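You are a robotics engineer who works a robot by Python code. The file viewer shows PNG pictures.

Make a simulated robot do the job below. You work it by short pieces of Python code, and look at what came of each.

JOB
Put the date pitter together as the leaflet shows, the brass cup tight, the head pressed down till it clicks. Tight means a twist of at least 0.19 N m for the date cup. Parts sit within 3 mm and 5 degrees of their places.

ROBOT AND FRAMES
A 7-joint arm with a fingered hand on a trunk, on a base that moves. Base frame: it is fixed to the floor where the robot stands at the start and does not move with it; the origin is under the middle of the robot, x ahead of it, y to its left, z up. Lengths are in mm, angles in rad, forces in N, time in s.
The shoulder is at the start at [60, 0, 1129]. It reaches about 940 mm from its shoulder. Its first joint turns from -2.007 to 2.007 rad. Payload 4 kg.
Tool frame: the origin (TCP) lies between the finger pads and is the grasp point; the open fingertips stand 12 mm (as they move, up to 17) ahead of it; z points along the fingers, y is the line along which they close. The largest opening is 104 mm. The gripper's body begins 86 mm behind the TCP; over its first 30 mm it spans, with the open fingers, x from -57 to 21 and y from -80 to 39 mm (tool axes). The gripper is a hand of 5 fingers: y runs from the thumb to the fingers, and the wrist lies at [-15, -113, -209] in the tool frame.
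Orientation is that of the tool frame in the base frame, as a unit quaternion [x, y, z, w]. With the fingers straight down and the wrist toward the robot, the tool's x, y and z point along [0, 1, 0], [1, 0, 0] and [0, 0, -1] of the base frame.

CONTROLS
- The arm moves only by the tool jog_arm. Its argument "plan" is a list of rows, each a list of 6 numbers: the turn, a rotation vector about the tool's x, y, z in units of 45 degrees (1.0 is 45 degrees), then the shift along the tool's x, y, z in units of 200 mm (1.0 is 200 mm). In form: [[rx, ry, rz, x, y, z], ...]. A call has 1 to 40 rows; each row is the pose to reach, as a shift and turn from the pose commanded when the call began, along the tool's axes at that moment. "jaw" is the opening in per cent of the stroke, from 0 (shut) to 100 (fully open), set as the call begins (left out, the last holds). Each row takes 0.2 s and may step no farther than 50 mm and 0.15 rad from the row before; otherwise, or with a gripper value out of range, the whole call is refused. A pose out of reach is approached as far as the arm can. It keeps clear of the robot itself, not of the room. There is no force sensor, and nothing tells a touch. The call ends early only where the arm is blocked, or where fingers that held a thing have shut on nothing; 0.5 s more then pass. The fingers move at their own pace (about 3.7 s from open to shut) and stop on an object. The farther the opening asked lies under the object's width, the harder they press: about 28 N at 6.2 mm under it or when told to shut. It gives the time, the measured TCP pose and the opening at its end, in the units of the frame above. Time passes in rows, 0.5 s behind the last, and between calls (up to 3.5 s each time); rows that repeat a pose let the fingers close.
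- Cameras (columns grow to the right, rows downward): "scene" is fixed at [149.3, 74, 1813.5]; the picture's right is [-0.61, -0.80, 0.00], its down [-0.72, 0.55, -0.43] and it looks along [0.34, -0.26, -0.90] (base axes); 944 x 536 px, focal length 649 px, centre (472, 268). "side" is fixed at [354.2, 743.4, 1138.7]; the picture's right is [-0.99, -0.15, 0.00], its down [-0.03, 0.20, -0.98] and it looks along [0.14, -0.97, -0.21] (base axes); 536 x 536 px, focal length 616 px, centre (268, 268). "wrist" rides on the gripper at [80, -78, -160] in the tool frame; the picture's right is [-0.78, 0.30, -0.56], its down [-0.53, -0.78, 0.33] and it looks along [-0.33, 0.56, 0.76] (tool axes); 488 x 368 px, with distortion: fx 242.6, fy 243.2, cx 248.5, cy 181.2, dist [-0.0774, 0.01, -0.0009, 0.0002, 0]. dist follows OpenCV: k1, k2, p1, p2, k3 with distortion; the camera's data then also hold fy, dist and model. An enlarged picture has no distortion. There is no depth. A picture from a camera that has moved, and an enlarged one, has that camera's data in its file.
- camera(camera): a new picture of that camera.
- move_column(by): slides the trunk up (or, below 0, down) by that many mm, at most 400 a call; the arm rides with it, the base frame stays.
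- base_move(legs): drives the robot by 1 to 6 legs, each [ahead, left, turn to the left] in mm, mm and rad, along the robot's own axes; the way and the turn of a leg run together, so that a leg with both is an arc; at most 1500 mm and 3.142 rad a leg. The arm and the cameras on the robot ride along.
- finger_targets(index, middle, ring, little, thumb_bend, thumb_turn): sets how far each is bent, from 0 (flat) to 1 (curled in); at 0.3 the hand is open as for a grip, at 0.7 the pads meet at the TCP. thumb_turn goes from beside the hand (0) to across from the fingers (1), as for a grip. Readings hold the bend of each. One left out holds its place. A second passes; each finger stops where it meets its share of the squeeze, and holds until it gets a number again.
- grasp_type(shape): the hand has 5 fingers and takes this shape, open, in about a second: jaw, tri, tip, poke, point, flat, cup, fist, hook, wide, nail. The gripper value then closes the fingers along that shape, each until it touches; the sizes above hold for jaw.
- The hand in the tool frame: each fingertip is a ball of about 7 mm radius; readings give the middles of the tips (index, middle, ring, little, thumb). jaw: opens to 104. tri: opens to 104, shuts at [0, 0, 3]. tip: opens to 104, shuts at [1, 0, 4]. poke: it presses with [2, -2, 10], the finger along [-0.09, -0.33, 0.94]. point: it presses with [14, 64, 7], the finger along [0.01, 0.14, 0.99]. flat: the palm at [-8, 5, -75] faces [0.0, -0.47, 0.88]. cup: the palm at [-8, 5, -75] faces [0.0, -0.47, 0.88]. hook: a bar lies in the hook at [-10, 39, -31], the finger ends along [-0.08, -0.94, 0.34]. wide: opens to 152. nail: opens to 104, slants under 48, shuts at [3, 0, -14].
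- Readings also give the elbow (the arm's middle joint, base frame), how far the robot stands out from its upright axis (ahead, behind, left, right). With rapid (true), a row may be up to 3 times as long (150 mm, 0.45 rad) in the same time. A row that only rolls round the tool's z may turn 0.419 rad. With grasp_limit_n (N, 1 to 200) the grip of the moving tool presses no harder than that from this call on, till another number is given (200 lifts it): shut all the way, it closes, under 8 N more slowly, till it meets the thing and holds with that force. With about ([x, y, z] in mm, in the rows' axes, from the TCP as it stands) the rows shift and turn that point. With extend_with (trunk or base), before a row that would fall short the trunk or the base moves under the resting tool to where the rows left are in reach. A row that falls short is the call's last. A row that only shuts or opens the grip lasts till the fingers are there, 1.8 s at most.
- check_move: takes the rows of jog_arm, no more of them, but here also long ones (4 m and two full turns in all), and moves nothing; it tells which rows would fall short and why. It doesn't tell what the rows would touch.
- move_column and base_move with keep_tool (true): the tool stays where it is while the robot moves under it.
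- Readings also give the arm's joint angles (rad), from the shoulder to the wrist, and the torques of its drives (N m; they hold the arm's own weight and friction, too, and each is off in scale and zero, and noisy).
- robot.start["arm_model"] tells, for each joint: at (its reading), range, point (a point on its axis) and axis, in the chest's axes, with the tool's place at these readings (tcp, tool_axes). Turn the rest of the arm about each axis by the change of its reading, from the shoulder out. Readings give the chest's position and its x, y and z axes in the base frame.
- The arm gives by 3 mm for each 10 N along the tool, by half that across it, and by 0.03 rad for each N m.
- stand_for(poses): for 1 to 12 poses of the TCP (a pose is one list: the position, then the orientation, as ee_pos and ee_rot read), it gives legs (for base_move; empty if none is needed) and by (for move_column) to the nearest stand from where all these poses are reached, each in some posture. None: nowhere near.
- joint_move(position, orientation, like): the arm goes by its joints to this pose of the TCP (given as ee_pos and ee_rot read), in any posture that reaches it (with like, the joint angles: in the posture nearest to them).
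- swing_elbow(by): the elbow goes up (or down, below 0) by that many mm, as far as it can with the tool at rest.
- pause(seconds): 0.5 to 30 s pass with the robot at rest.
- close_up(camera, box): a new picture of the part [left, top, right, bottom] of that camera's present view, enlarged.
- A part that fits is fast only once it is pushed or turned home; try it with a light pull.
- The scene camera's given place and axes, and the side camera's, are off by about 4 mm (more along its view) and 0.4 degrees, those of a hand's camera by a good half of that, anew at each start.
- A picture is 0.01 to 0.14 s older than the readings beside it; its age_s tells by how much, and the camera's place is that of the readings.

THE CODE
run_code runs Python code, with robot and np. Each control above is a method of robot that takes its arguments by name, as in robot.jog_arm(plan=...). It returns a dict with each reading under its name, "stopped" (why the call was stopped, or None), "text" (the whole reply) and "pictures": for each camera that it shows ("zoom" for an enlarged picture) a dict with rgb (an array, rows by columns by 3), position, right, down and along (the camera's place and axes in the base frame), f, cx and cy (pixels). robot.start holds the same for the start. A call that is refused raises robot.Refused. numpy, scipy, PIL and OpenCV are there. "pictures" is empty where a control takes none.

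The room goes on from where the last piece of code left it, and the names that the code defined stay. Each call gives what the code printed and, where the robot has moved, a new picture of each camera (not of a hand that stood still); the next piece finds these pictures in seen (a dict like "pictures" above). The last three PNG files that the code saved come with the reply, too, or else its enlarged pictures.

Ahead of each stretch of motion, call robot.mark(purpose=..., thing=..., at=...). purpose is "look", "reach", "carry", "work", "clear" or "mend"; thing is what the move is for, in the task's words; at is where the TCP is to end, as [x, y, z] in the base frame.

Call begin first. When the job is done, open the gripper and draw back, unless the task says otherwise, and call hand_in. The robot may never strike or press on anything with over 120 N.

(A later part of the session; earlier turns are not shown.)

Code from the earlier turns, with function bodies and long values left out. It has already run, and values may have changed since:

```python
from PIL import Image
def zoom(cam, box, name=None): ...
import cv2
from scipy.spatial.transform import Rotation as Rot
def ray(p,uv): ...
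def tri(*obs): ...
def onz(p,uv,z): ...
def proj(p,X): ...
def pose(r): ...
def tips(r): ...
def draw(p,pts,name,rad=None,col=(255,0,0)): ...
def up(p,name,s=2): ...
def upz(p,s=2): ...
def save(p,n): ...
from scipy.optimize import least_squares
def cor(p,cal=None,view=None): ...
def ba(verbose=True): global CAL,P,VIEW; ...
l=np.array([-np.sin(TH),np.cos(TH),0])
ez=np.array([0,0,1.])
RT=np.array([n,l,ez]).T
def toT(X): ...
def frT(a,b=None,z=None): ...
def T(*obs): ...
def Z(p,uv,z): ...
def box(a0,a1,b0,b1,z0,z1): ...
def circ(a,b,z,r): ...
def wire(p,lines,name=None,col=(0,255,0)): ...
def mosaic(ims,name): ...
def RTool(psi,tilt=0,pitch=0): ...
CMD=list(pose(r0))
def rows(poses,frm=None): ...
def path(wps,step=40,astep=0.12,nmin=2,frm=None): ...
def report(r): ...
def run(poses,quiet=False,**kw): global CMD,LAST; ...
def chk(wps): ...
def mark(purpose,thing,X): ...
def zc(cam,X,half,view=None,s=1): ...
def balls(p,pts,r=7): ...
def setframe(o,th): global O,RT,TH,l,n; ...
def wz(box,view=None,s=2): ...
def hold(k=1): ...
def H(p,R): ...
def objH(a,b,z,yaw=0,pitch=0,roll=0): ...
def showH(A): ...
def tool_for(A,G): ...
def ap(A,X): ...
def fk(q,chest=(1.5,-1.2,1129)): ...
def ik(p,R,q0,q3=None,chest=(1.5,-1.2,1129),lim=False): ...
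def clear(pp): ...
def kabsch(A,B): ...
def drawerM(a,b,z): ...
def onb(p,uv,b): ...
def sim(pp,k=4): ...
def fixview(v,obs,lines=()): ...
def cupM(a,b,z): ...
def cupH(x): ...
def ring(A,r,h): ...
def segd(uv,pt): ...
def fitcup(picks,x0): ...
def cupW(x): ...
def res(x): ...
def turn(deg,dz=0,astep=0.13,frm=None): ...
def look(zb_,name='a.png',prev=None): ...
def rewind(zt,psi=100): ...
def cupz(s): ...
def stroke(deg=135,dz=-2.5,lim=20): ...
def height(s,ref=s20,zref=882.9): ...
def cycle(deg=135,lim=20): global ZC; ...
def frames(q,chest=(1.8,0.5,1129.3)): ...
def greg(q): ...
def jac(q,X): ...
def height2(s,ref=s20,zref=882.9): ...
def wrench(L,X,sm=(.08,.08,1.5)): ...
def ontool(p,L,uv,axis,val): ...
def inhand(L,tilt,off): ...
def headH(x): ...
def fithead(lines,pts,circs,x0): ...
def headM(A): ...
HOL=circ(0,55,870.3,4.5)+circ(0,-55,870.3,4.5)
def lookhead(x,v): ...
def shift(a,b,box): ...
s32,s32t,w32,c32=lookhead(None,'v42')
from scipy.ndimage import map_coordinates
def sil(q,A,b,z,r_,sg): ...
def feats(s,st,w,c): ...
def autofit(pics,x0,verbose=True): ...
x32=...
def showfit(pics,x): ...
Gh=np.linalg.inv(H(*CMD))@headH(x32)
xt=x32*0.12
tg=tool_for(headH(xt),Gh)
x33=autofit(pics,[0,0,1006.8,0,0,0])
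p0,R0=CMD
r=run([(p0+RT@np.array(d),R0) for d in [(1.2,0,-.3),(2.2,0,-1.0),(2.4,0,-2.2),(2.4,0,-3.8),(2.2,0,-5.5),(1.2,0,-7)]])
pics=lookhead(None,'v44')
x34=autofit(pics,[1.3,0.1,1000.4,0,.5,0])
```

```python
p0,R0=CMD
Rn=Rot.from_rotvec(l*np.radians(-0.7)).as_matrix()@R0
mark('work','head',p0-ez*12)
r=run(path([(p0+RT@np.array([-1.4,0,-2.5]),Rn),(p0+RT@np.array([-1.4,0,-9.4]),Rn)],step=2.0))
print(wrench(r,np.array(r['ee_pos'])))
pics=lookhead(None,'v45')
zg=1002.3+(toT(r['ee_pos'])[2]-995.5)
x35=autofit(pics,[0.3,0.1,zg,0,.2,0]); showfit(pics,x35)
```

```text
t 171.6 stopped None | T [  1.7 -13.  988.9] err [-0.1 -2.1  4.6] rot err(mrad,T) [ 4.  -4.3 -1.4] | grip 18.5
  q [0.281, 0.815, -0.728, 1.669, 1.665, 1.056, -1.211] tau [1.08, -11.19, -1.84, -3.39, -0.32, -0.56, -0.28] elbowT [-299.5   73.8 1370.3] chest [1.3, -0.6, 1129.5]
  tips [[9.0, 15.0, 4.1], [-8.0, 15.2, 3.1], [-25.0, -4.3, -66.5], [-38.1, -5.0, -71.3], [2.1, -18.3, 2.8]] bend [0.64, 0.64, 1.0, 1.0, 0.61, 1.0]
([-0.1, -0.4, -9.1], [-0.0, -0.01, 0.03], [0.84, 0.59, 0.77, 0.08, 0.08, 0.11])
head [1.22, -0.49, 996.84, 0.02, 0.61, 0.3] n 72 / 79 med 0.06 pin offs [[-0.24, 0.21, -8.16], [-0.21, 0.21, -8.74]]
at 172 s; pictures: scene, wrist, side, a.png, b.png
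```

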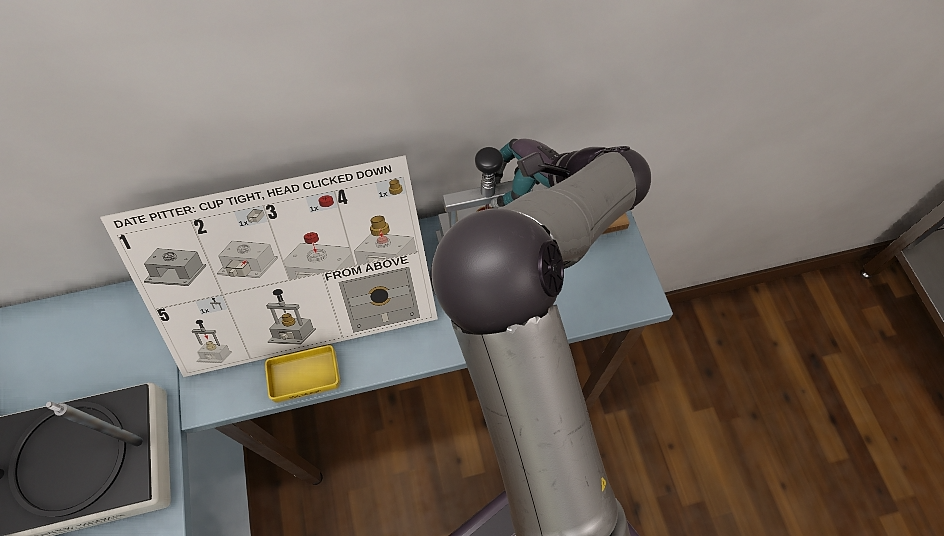

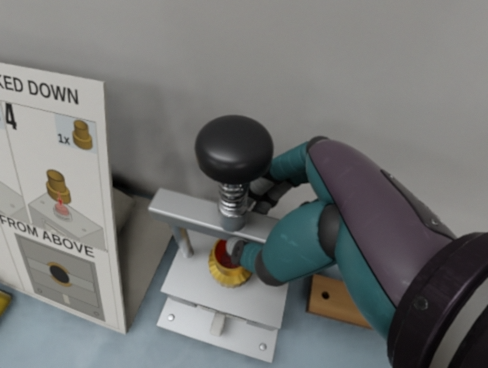

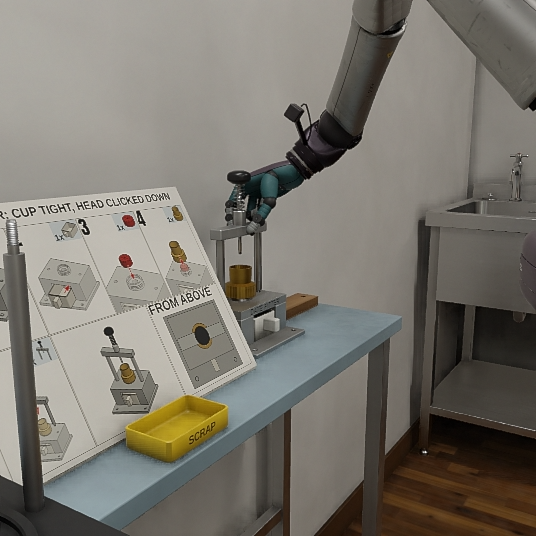

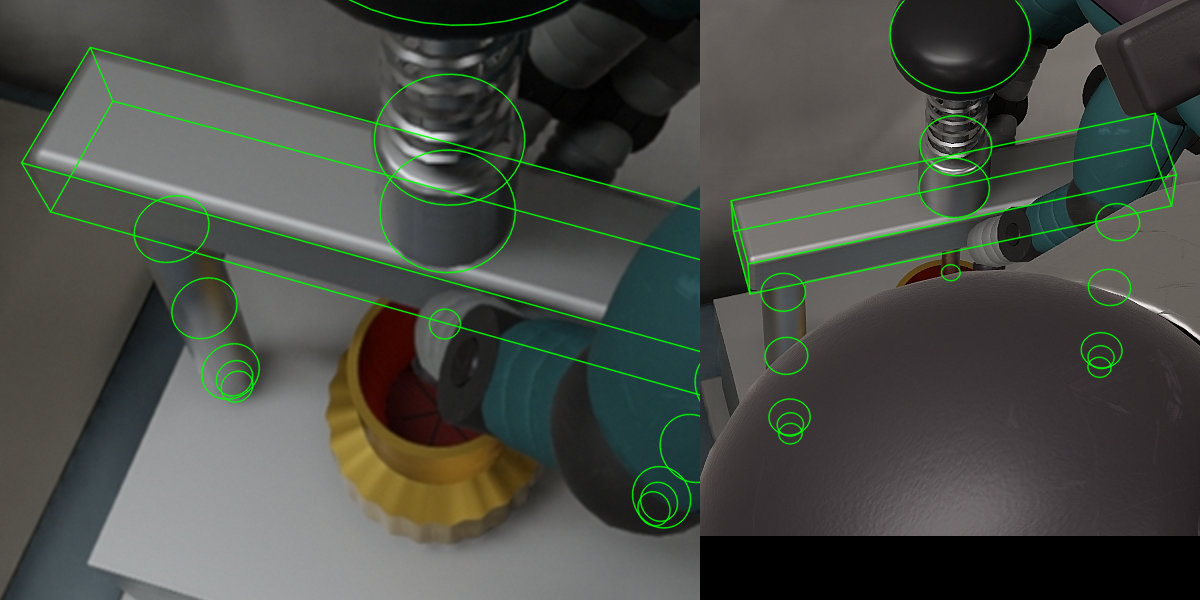

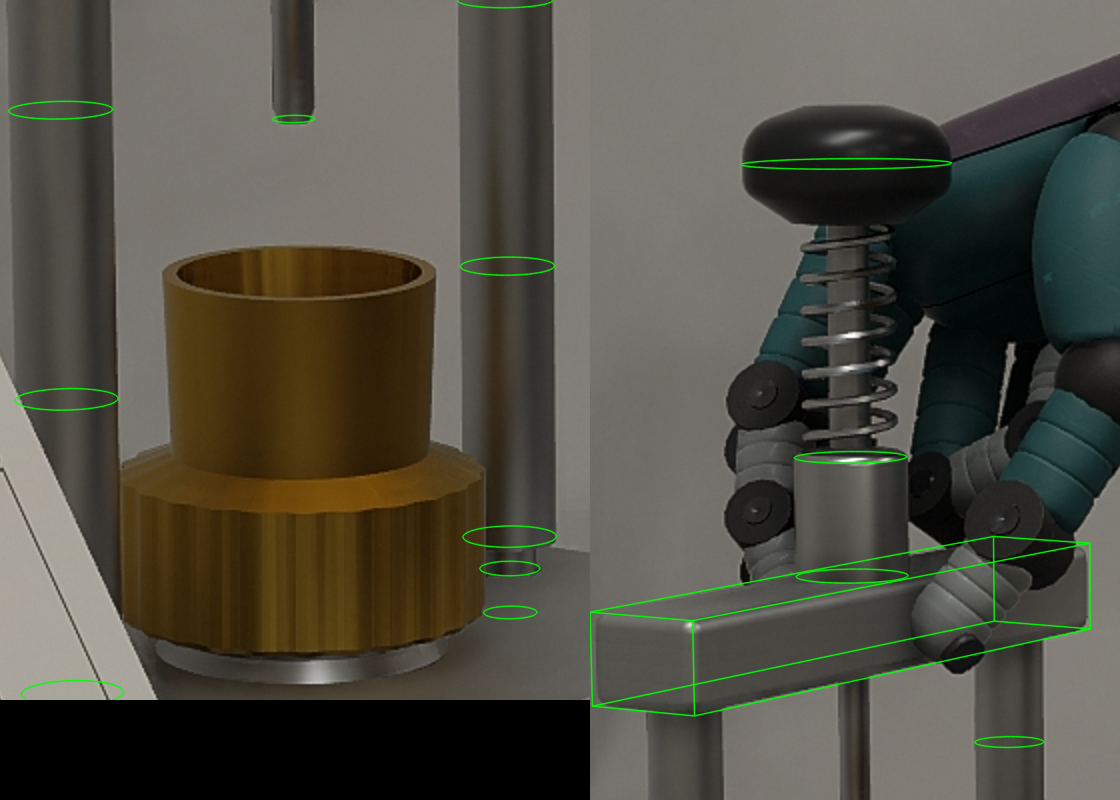

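```python
p0,R0=CMD
mark('work','head',p0-ez*9)
r=run(path([(p0+RT@np.array([-0.6,0.6,-9]),R0)],step=2.0),jaw=0,grasp_limit_n=23)
print(wrench(r,np.array(r['ee_pos'])))
pics=lookhead(None,'v46')
zg=max(992.3,996.8+(toT(r['ee_pos'])[2]-988.9))
x36=autofit(pics,[0.3,0.0,zg,0,.1,0]); showfit(pics,x36); Image.fromarray(pics[0]['rgb'][440:700,600:900]).resize((900,780),Image.BICUBIC).save('c.png')
```

```text
t 173.0 stopped None | T [  2.  -11.1 983.9] err [ 0.7 -0.8  8.6] rot err(mrad,T) [ 7.4 -8.   3.3] | grip 18.7
  q [0.286, 0.826, -0.717, 1.672, 1.681, 1.052, -1.23] tau [1.56, -7.31, -1.39, -1.43, -1.08, -1.37, -0.48] elbowT [-299.9   76.1 1366.2] chest [-0.1, 0.2, 1128.7]
  tips [[9.6, 14.4, 3.6], [-8.0, 15.2, 3.1], [-25.0, -4.3, -66.5], [-38.1, -5.0, -71.3], [2.1, -18.3, 2.8]] bend [0.64, 0.65, 1.0, 1.0, 0.61, 1.0]
([0.6, -1.0, -16.3], [0.01, -0.03, 0.02], [0.84, 0.59, 0.77, 0.08, 0.08, 0.11])
head [0.89, 0.43, 992.2, 0.04, 0.48, -0.08] n 64 / 79 med 0.06 pin offs [[-0.29, 0.25, -13.17], [-0.2, 0.25, -13.02]]
at 173 s; pictures: scene, wrist, side, a.png, b.png, c.png
```

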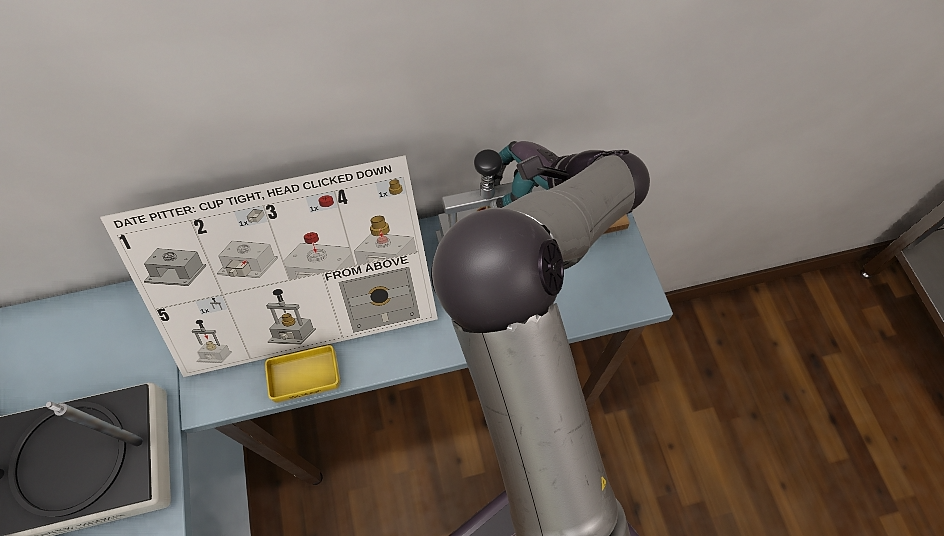

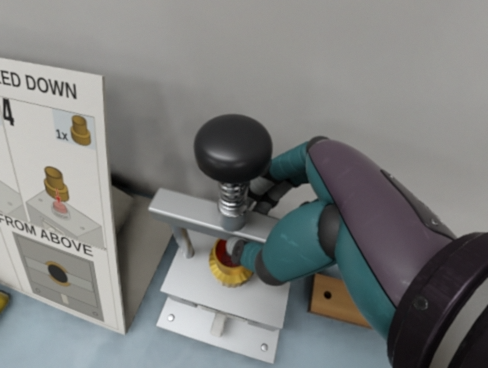

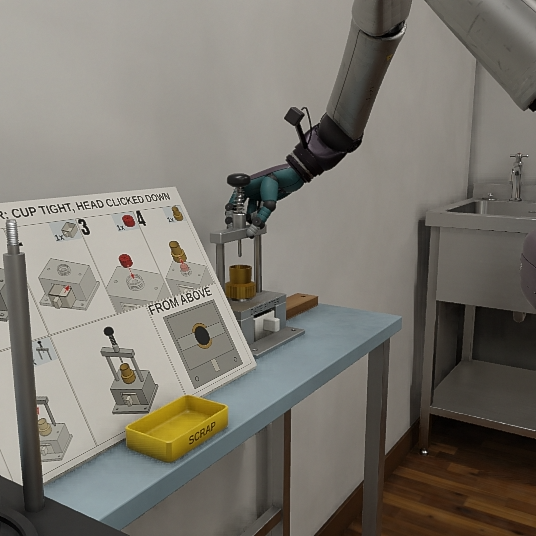

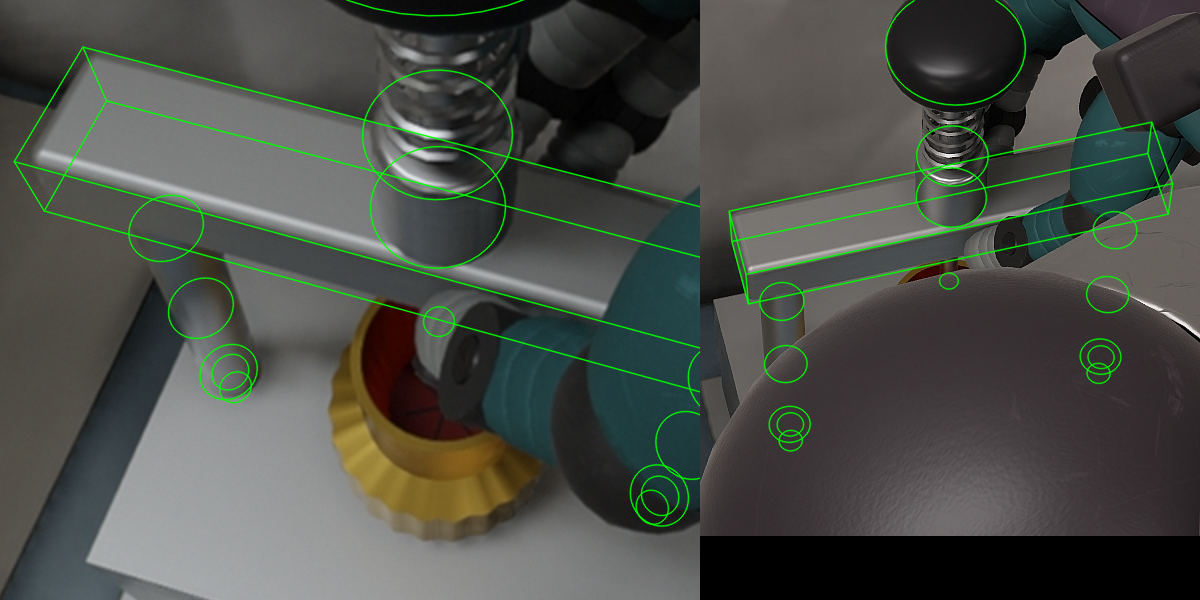

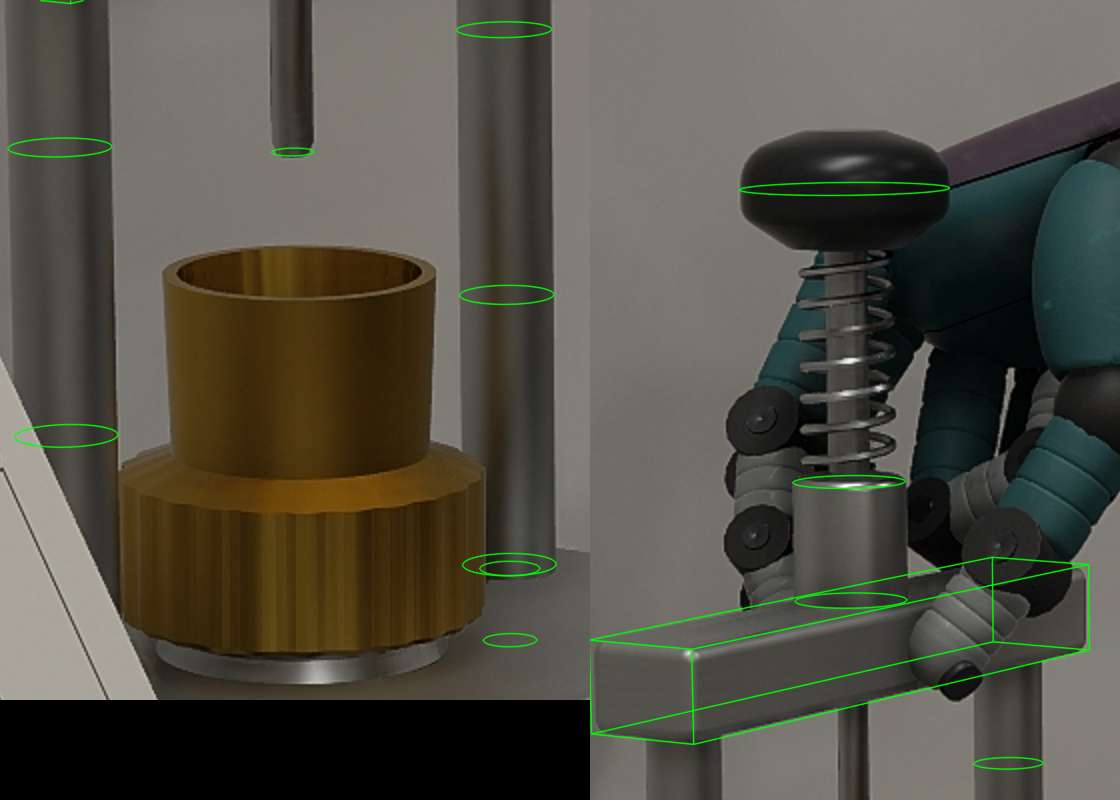

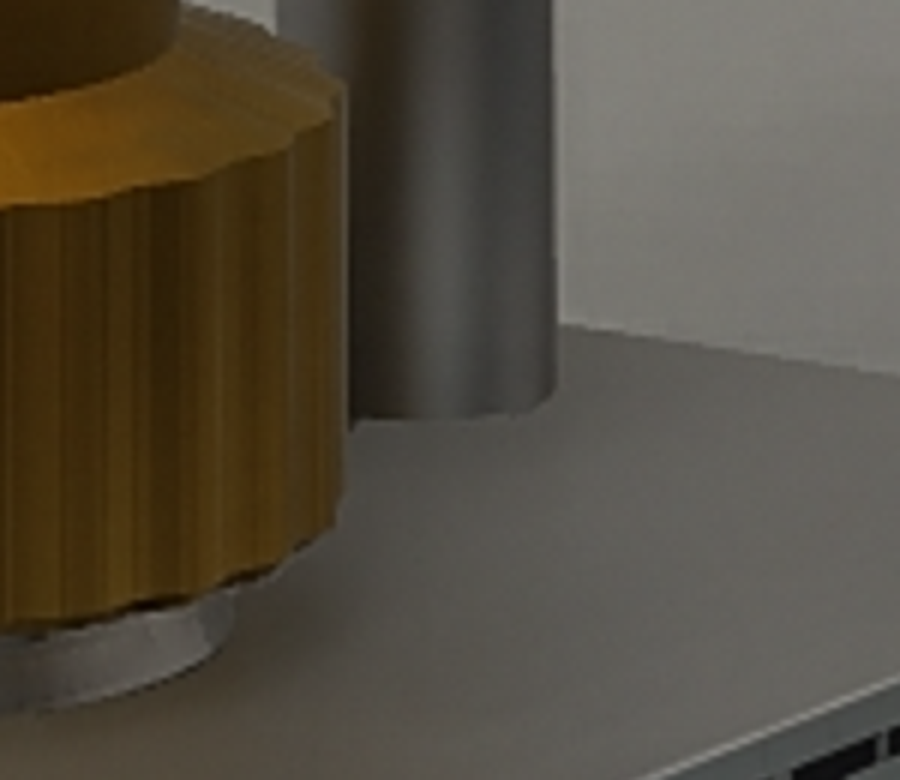

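```python
def dzpic(a,b):
    f=lambda p:np.gradient(cv2.GaussianBlur(p['rgb'].astype(np.float32).mean(2),(0,0),1.2)[100:200,513:533].mean(1))
    def e(p):
        g=f(p);i=np.argmax(g);return i+0.5*(g[i-1]-g[i+1])/(g[i-1]-2*g[i]+g[i+1])
    return -(e(b)-e(a))/6.85
sA=pics[0]
p0,R0=CMD
r=run(path([(p0+RT@np.array([-0.3,0,-3]),R0)],step=1.5))
print(wrench(r,np.array(r['ee_pos'])))
sB=zc('side',frT(0,0,885),45,s=2);print('moved',dzpic(sA,sB))
mosaic([sA['rgb'][100:700,230:820],sB['rgb'][100:700,230:820]],'a.png')
```

```text
t 173.7 stopped None | T [  1.7 -11.1 983.6] err [ 0.7 -0.8 11.3] rot err(mrad,T) [  7.9 -10.7   2.6] | grip 18.6
  q [0.288, 0.826, -0.716, 1.672, 1.684, 1.054, -1.234] tau [2.03, -5.27, -1.45, -0.41, -1.64, -1.98, -0.52] elbowT [-299.9   76.1 1366.2] chest [-0.4, 0.4, 1128.7]
  tips [[9.6, 14.4, 3.6], [-8.0, 15.2, 3.1], [-25.0, -4.3, -66.5], [-38.1, -5.0, -71.3], [2.1, -18.3, 2.8]] bend [0.64, 0.65, 1.0, 1.0, 0.61, 1.0]
([0.3, -1.7, -20.2], [0.01, -0.02, -0.1], [0.84, 0.59, 0.77, 0.08, 0.08, 0.11])
moved -0.037826582463118284
at 174 s; pictures: scene, wrist, side, a.png
```

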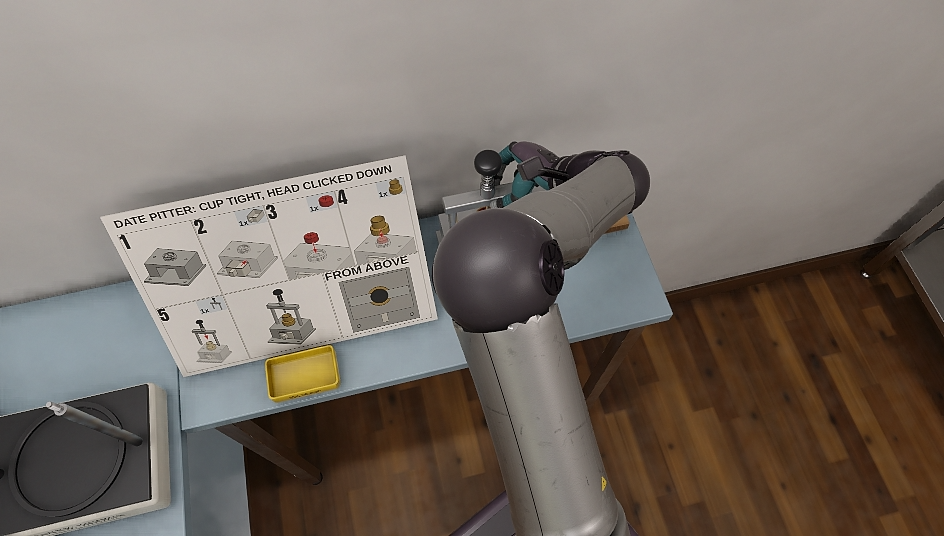

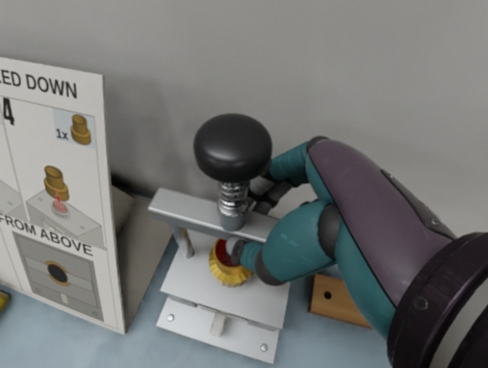

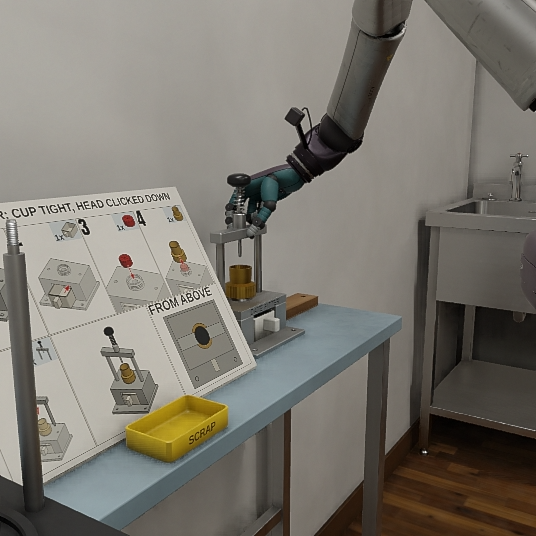

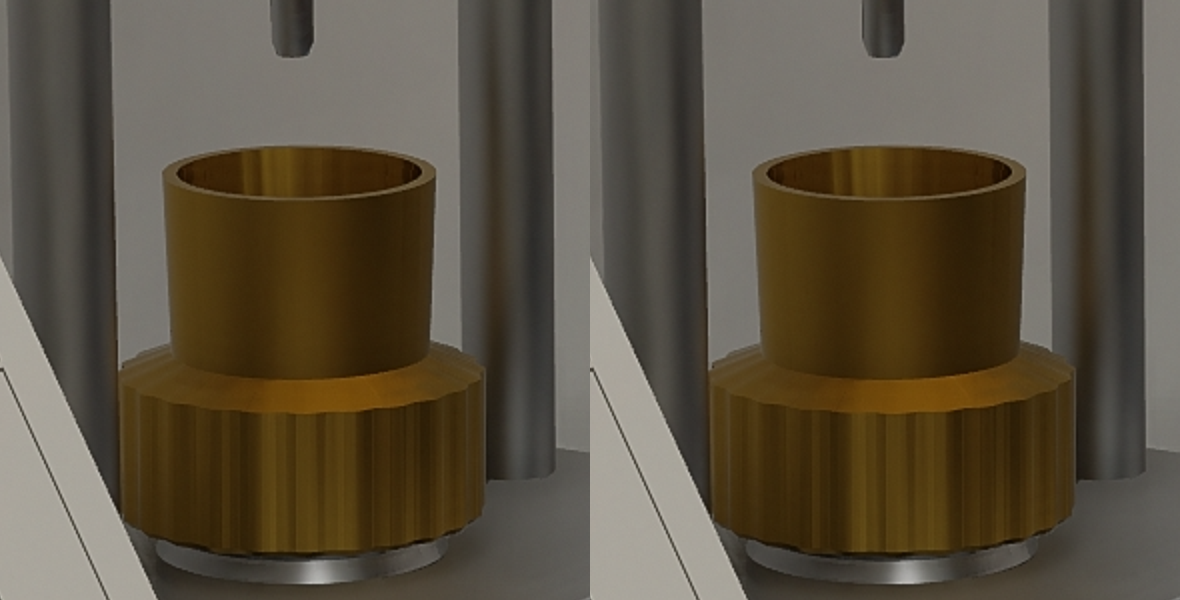

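```python
p0,R0=CMD
mark('work','head',p0+ez*16.5)
r=run(path([(p0+RT@np.array([0.2,0,16.5]),R0)],step=3.5))
print(wrench(r,np.array(r['ee_pos'])))
sC=zc('side',frT(0,0,885),45,s=2);print('moved',dzpic(sB,sC))
mosaic([sB['rgb'][100:700,230:820],sC['rgb'][100:700,230:820]],'a.png')
```

```text
t 175.2 stopped None | T [ -0.  -10.2 986.3] err [-1.2  0.1 -2.5] rot err(mrad,T) [ 1.9 -0.6 -0.3] | grip 17.0
  q [0.267, 0.815, -0.74, 1.681, 1.67, 1.058, -1.215] tau [1.01, -20.44, -4.56, -7.97, 1.59, 0.77, 0.22] elbowT [-303.8   78.6 1370.5] chest [2.0, -0.1, 1129.0]
  tips [[8.9, 15.2, 3.8], [-9.7, 15.2, 4.0], [-25.0, -4.3, -66.5], [-38.1, -5.0, -71.3], [0.2, -17.5, 3.0]] bend [0.64, 0.64, 1.0, 1.0, 0.61, 1.0]
([-1.5, -1.1, 8.1], [-0.04, 0.02, -0.09], [0.84, 0.58, 0.77, 0.08, 0.08, 0.11])
moved -0.029295078159248745
at 175 s; pictures: scene, wrist, side, a.png
```

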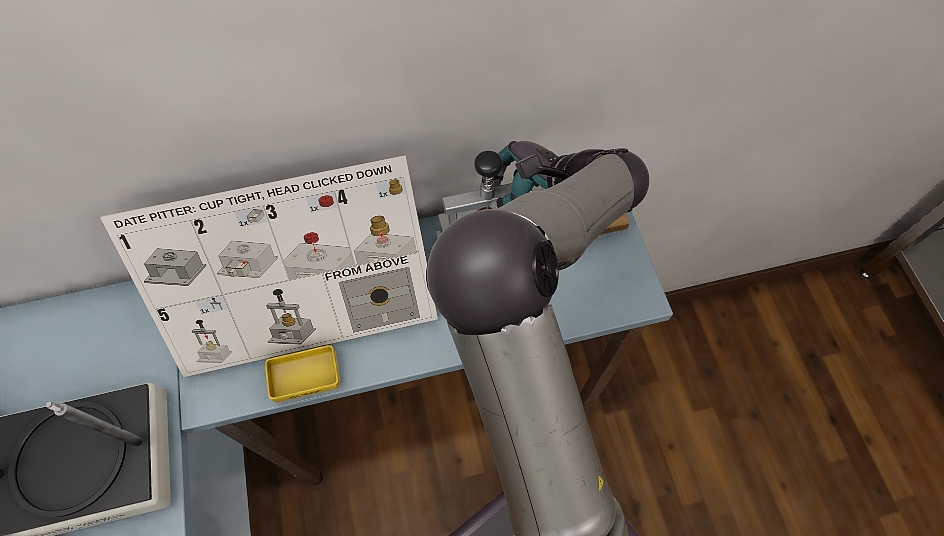

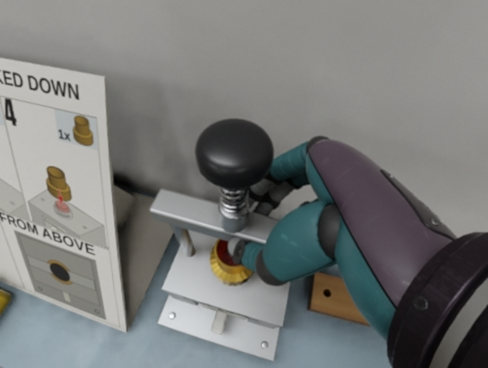

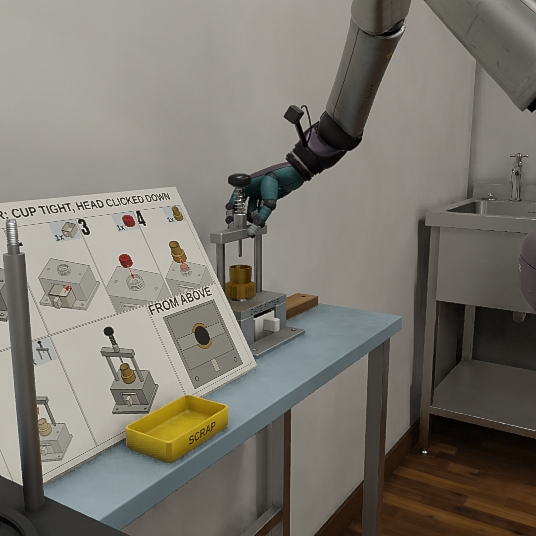

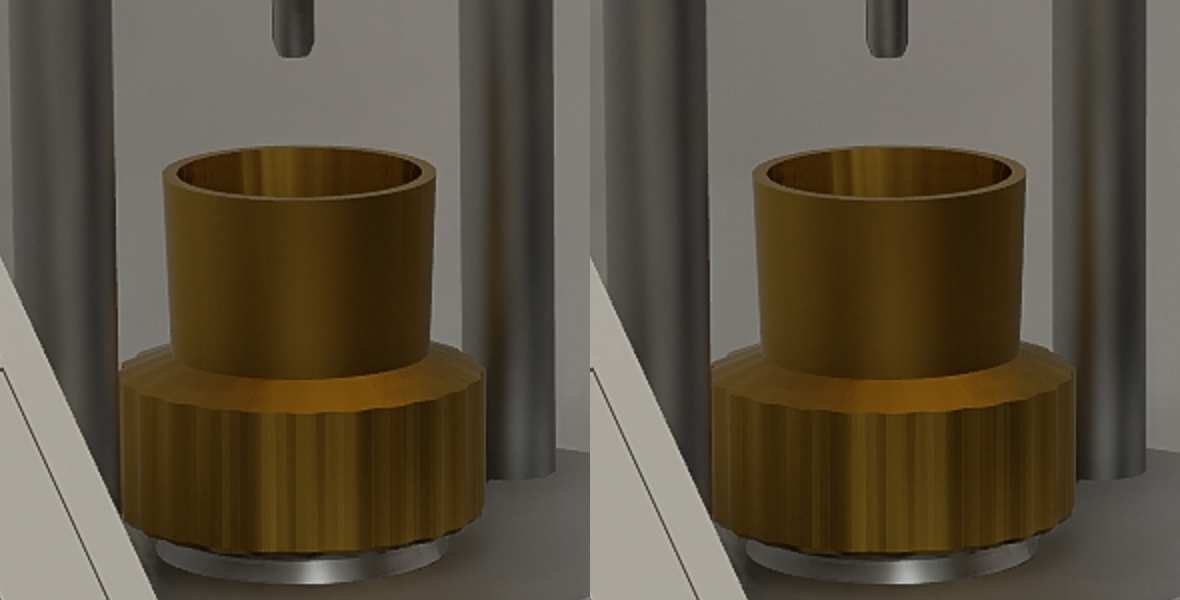

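```python
p0,R0=CMD
ease=[(p0-ez*d,R0) for d in (2,3.5,4,4)]
pp=path([(frT(1,-38,1025),R0),(frT(-25,-85,1065),R0),(frT(-160,-200,1090),RTool(10,15))],step=28,frm=ease[-1])
txt=robot.check_move(plan=rows(ease+pp))['text'];print(txt)
mark('clear','head',pp[-1][0])
r=run(ease+pp,jaw=100)
cF=zc('scene',frT(-10,0,930),85); sF=zc('side',frT(-10,0,945),105,s=2); sD=zc('side',frT(0,0,885),45,s=2); sE=zc('side',frT(0,0,905),45,s=2); cG=zc('scene',frT(-20,0,865),45)
print('head moved',dzpic(sB,sD),'cup bottom',height2(sE))
FM=headM(objH(0,0,992.2))+drawerM(-49,0,810)+cupW([0,0,876.1,0,0])[1::2]
mosaic([wire(cF,FM)[:,200:750],wire(sF,FM)[:,250:900]],'a.png'); save(cG,'b.png')
```

```text
every row is in reach
fingertips at the last pose, as now bent (base frame): [[340.0, -375.0, 1089.0], [335.0, -393.0, 1084.0], [309.0, -420.0, 1148.0], [305.0, -433.0, 1149.0], [306.0, -376.0, 1088.0]]
t 179.2 stopped None | T [-160.2 -201.3 1091.9] err [-0.2 -1.3  1.9] rot err(mrad,T) [ 7.4  4.1 -2.7] | grip 97.3
  q [0.541, 0.586, -0.998, 1.662, 1.213, 1.396, -1.534] tau [0.55, -12.71, -3.0, -6.91, 0.68, 0.13, -0.04] elbowT [-363.3   18.3 1422.8] chest [0.9, -0.9, 1129.6]
  tips [[8.9, 53.7, 3.7], [-7.7, 58.8, 4.1], [-24.5, -7.1, -54.6], [-37.6, -8.1, -62.7], [0.2, -60.9, 1.4]] bend [0.32, 0.3, 0.95, 0.96, 0.34, 0.98]
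head moved -0.024157893048585767 cup bottom 876.0971559860252
at 180 s; pictures: scene, wrist, side, a.png, b.png
```

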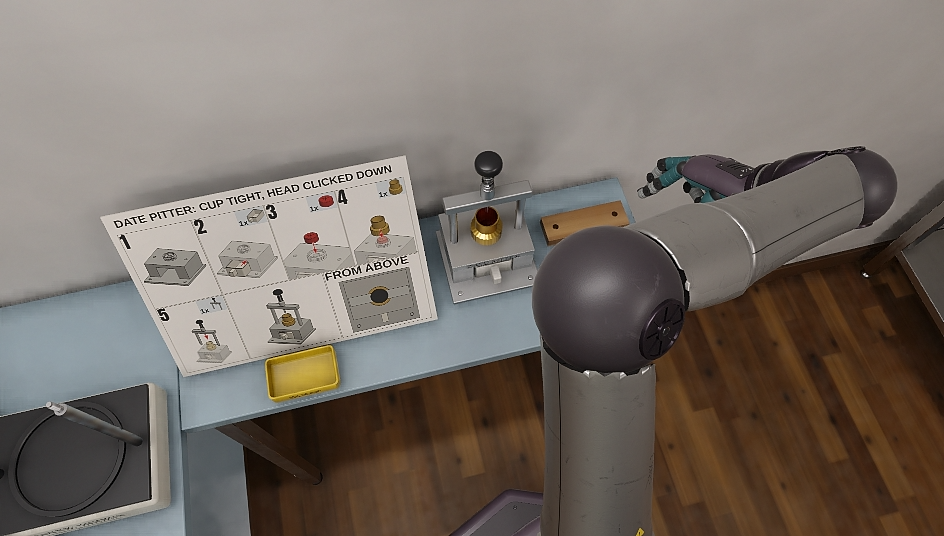

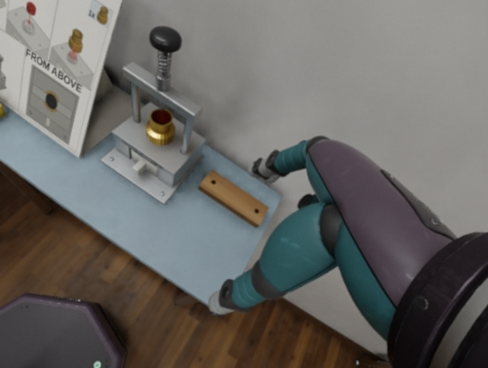

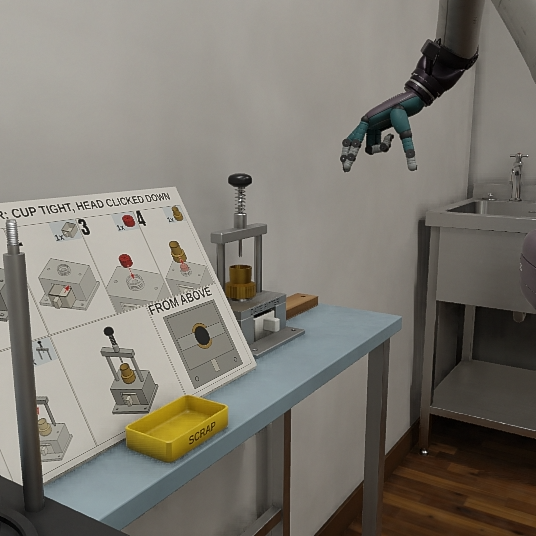

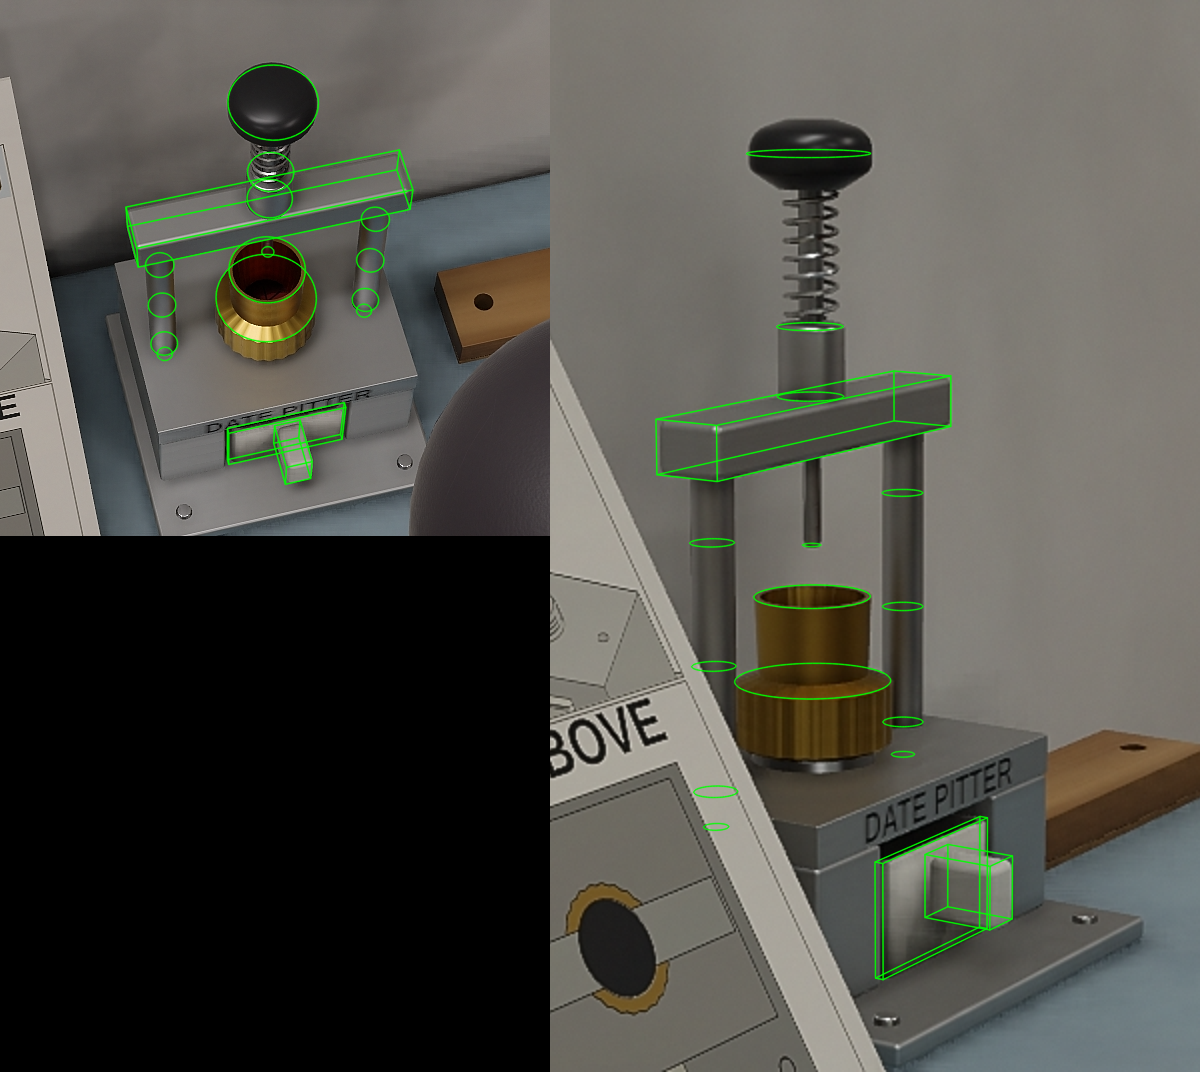

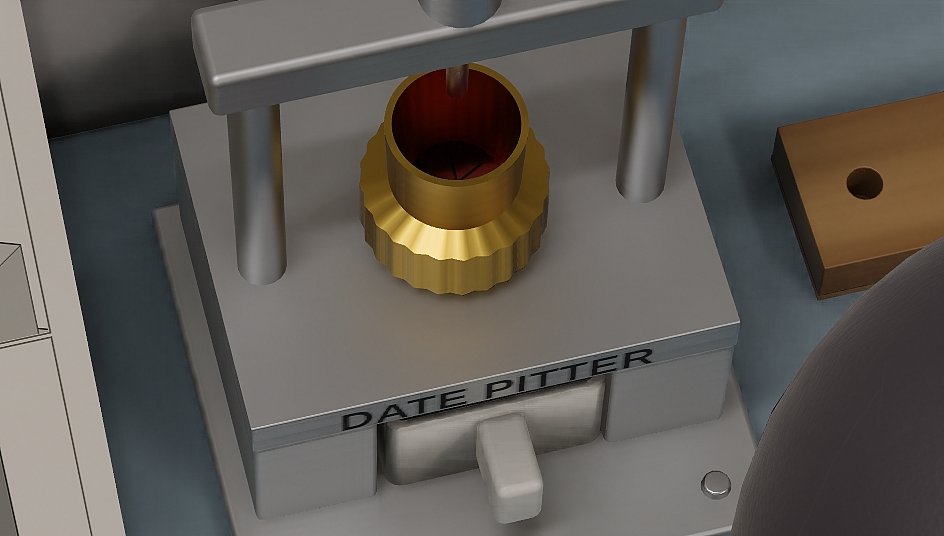

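Request:
hand_in()

```text
Handed in.
```

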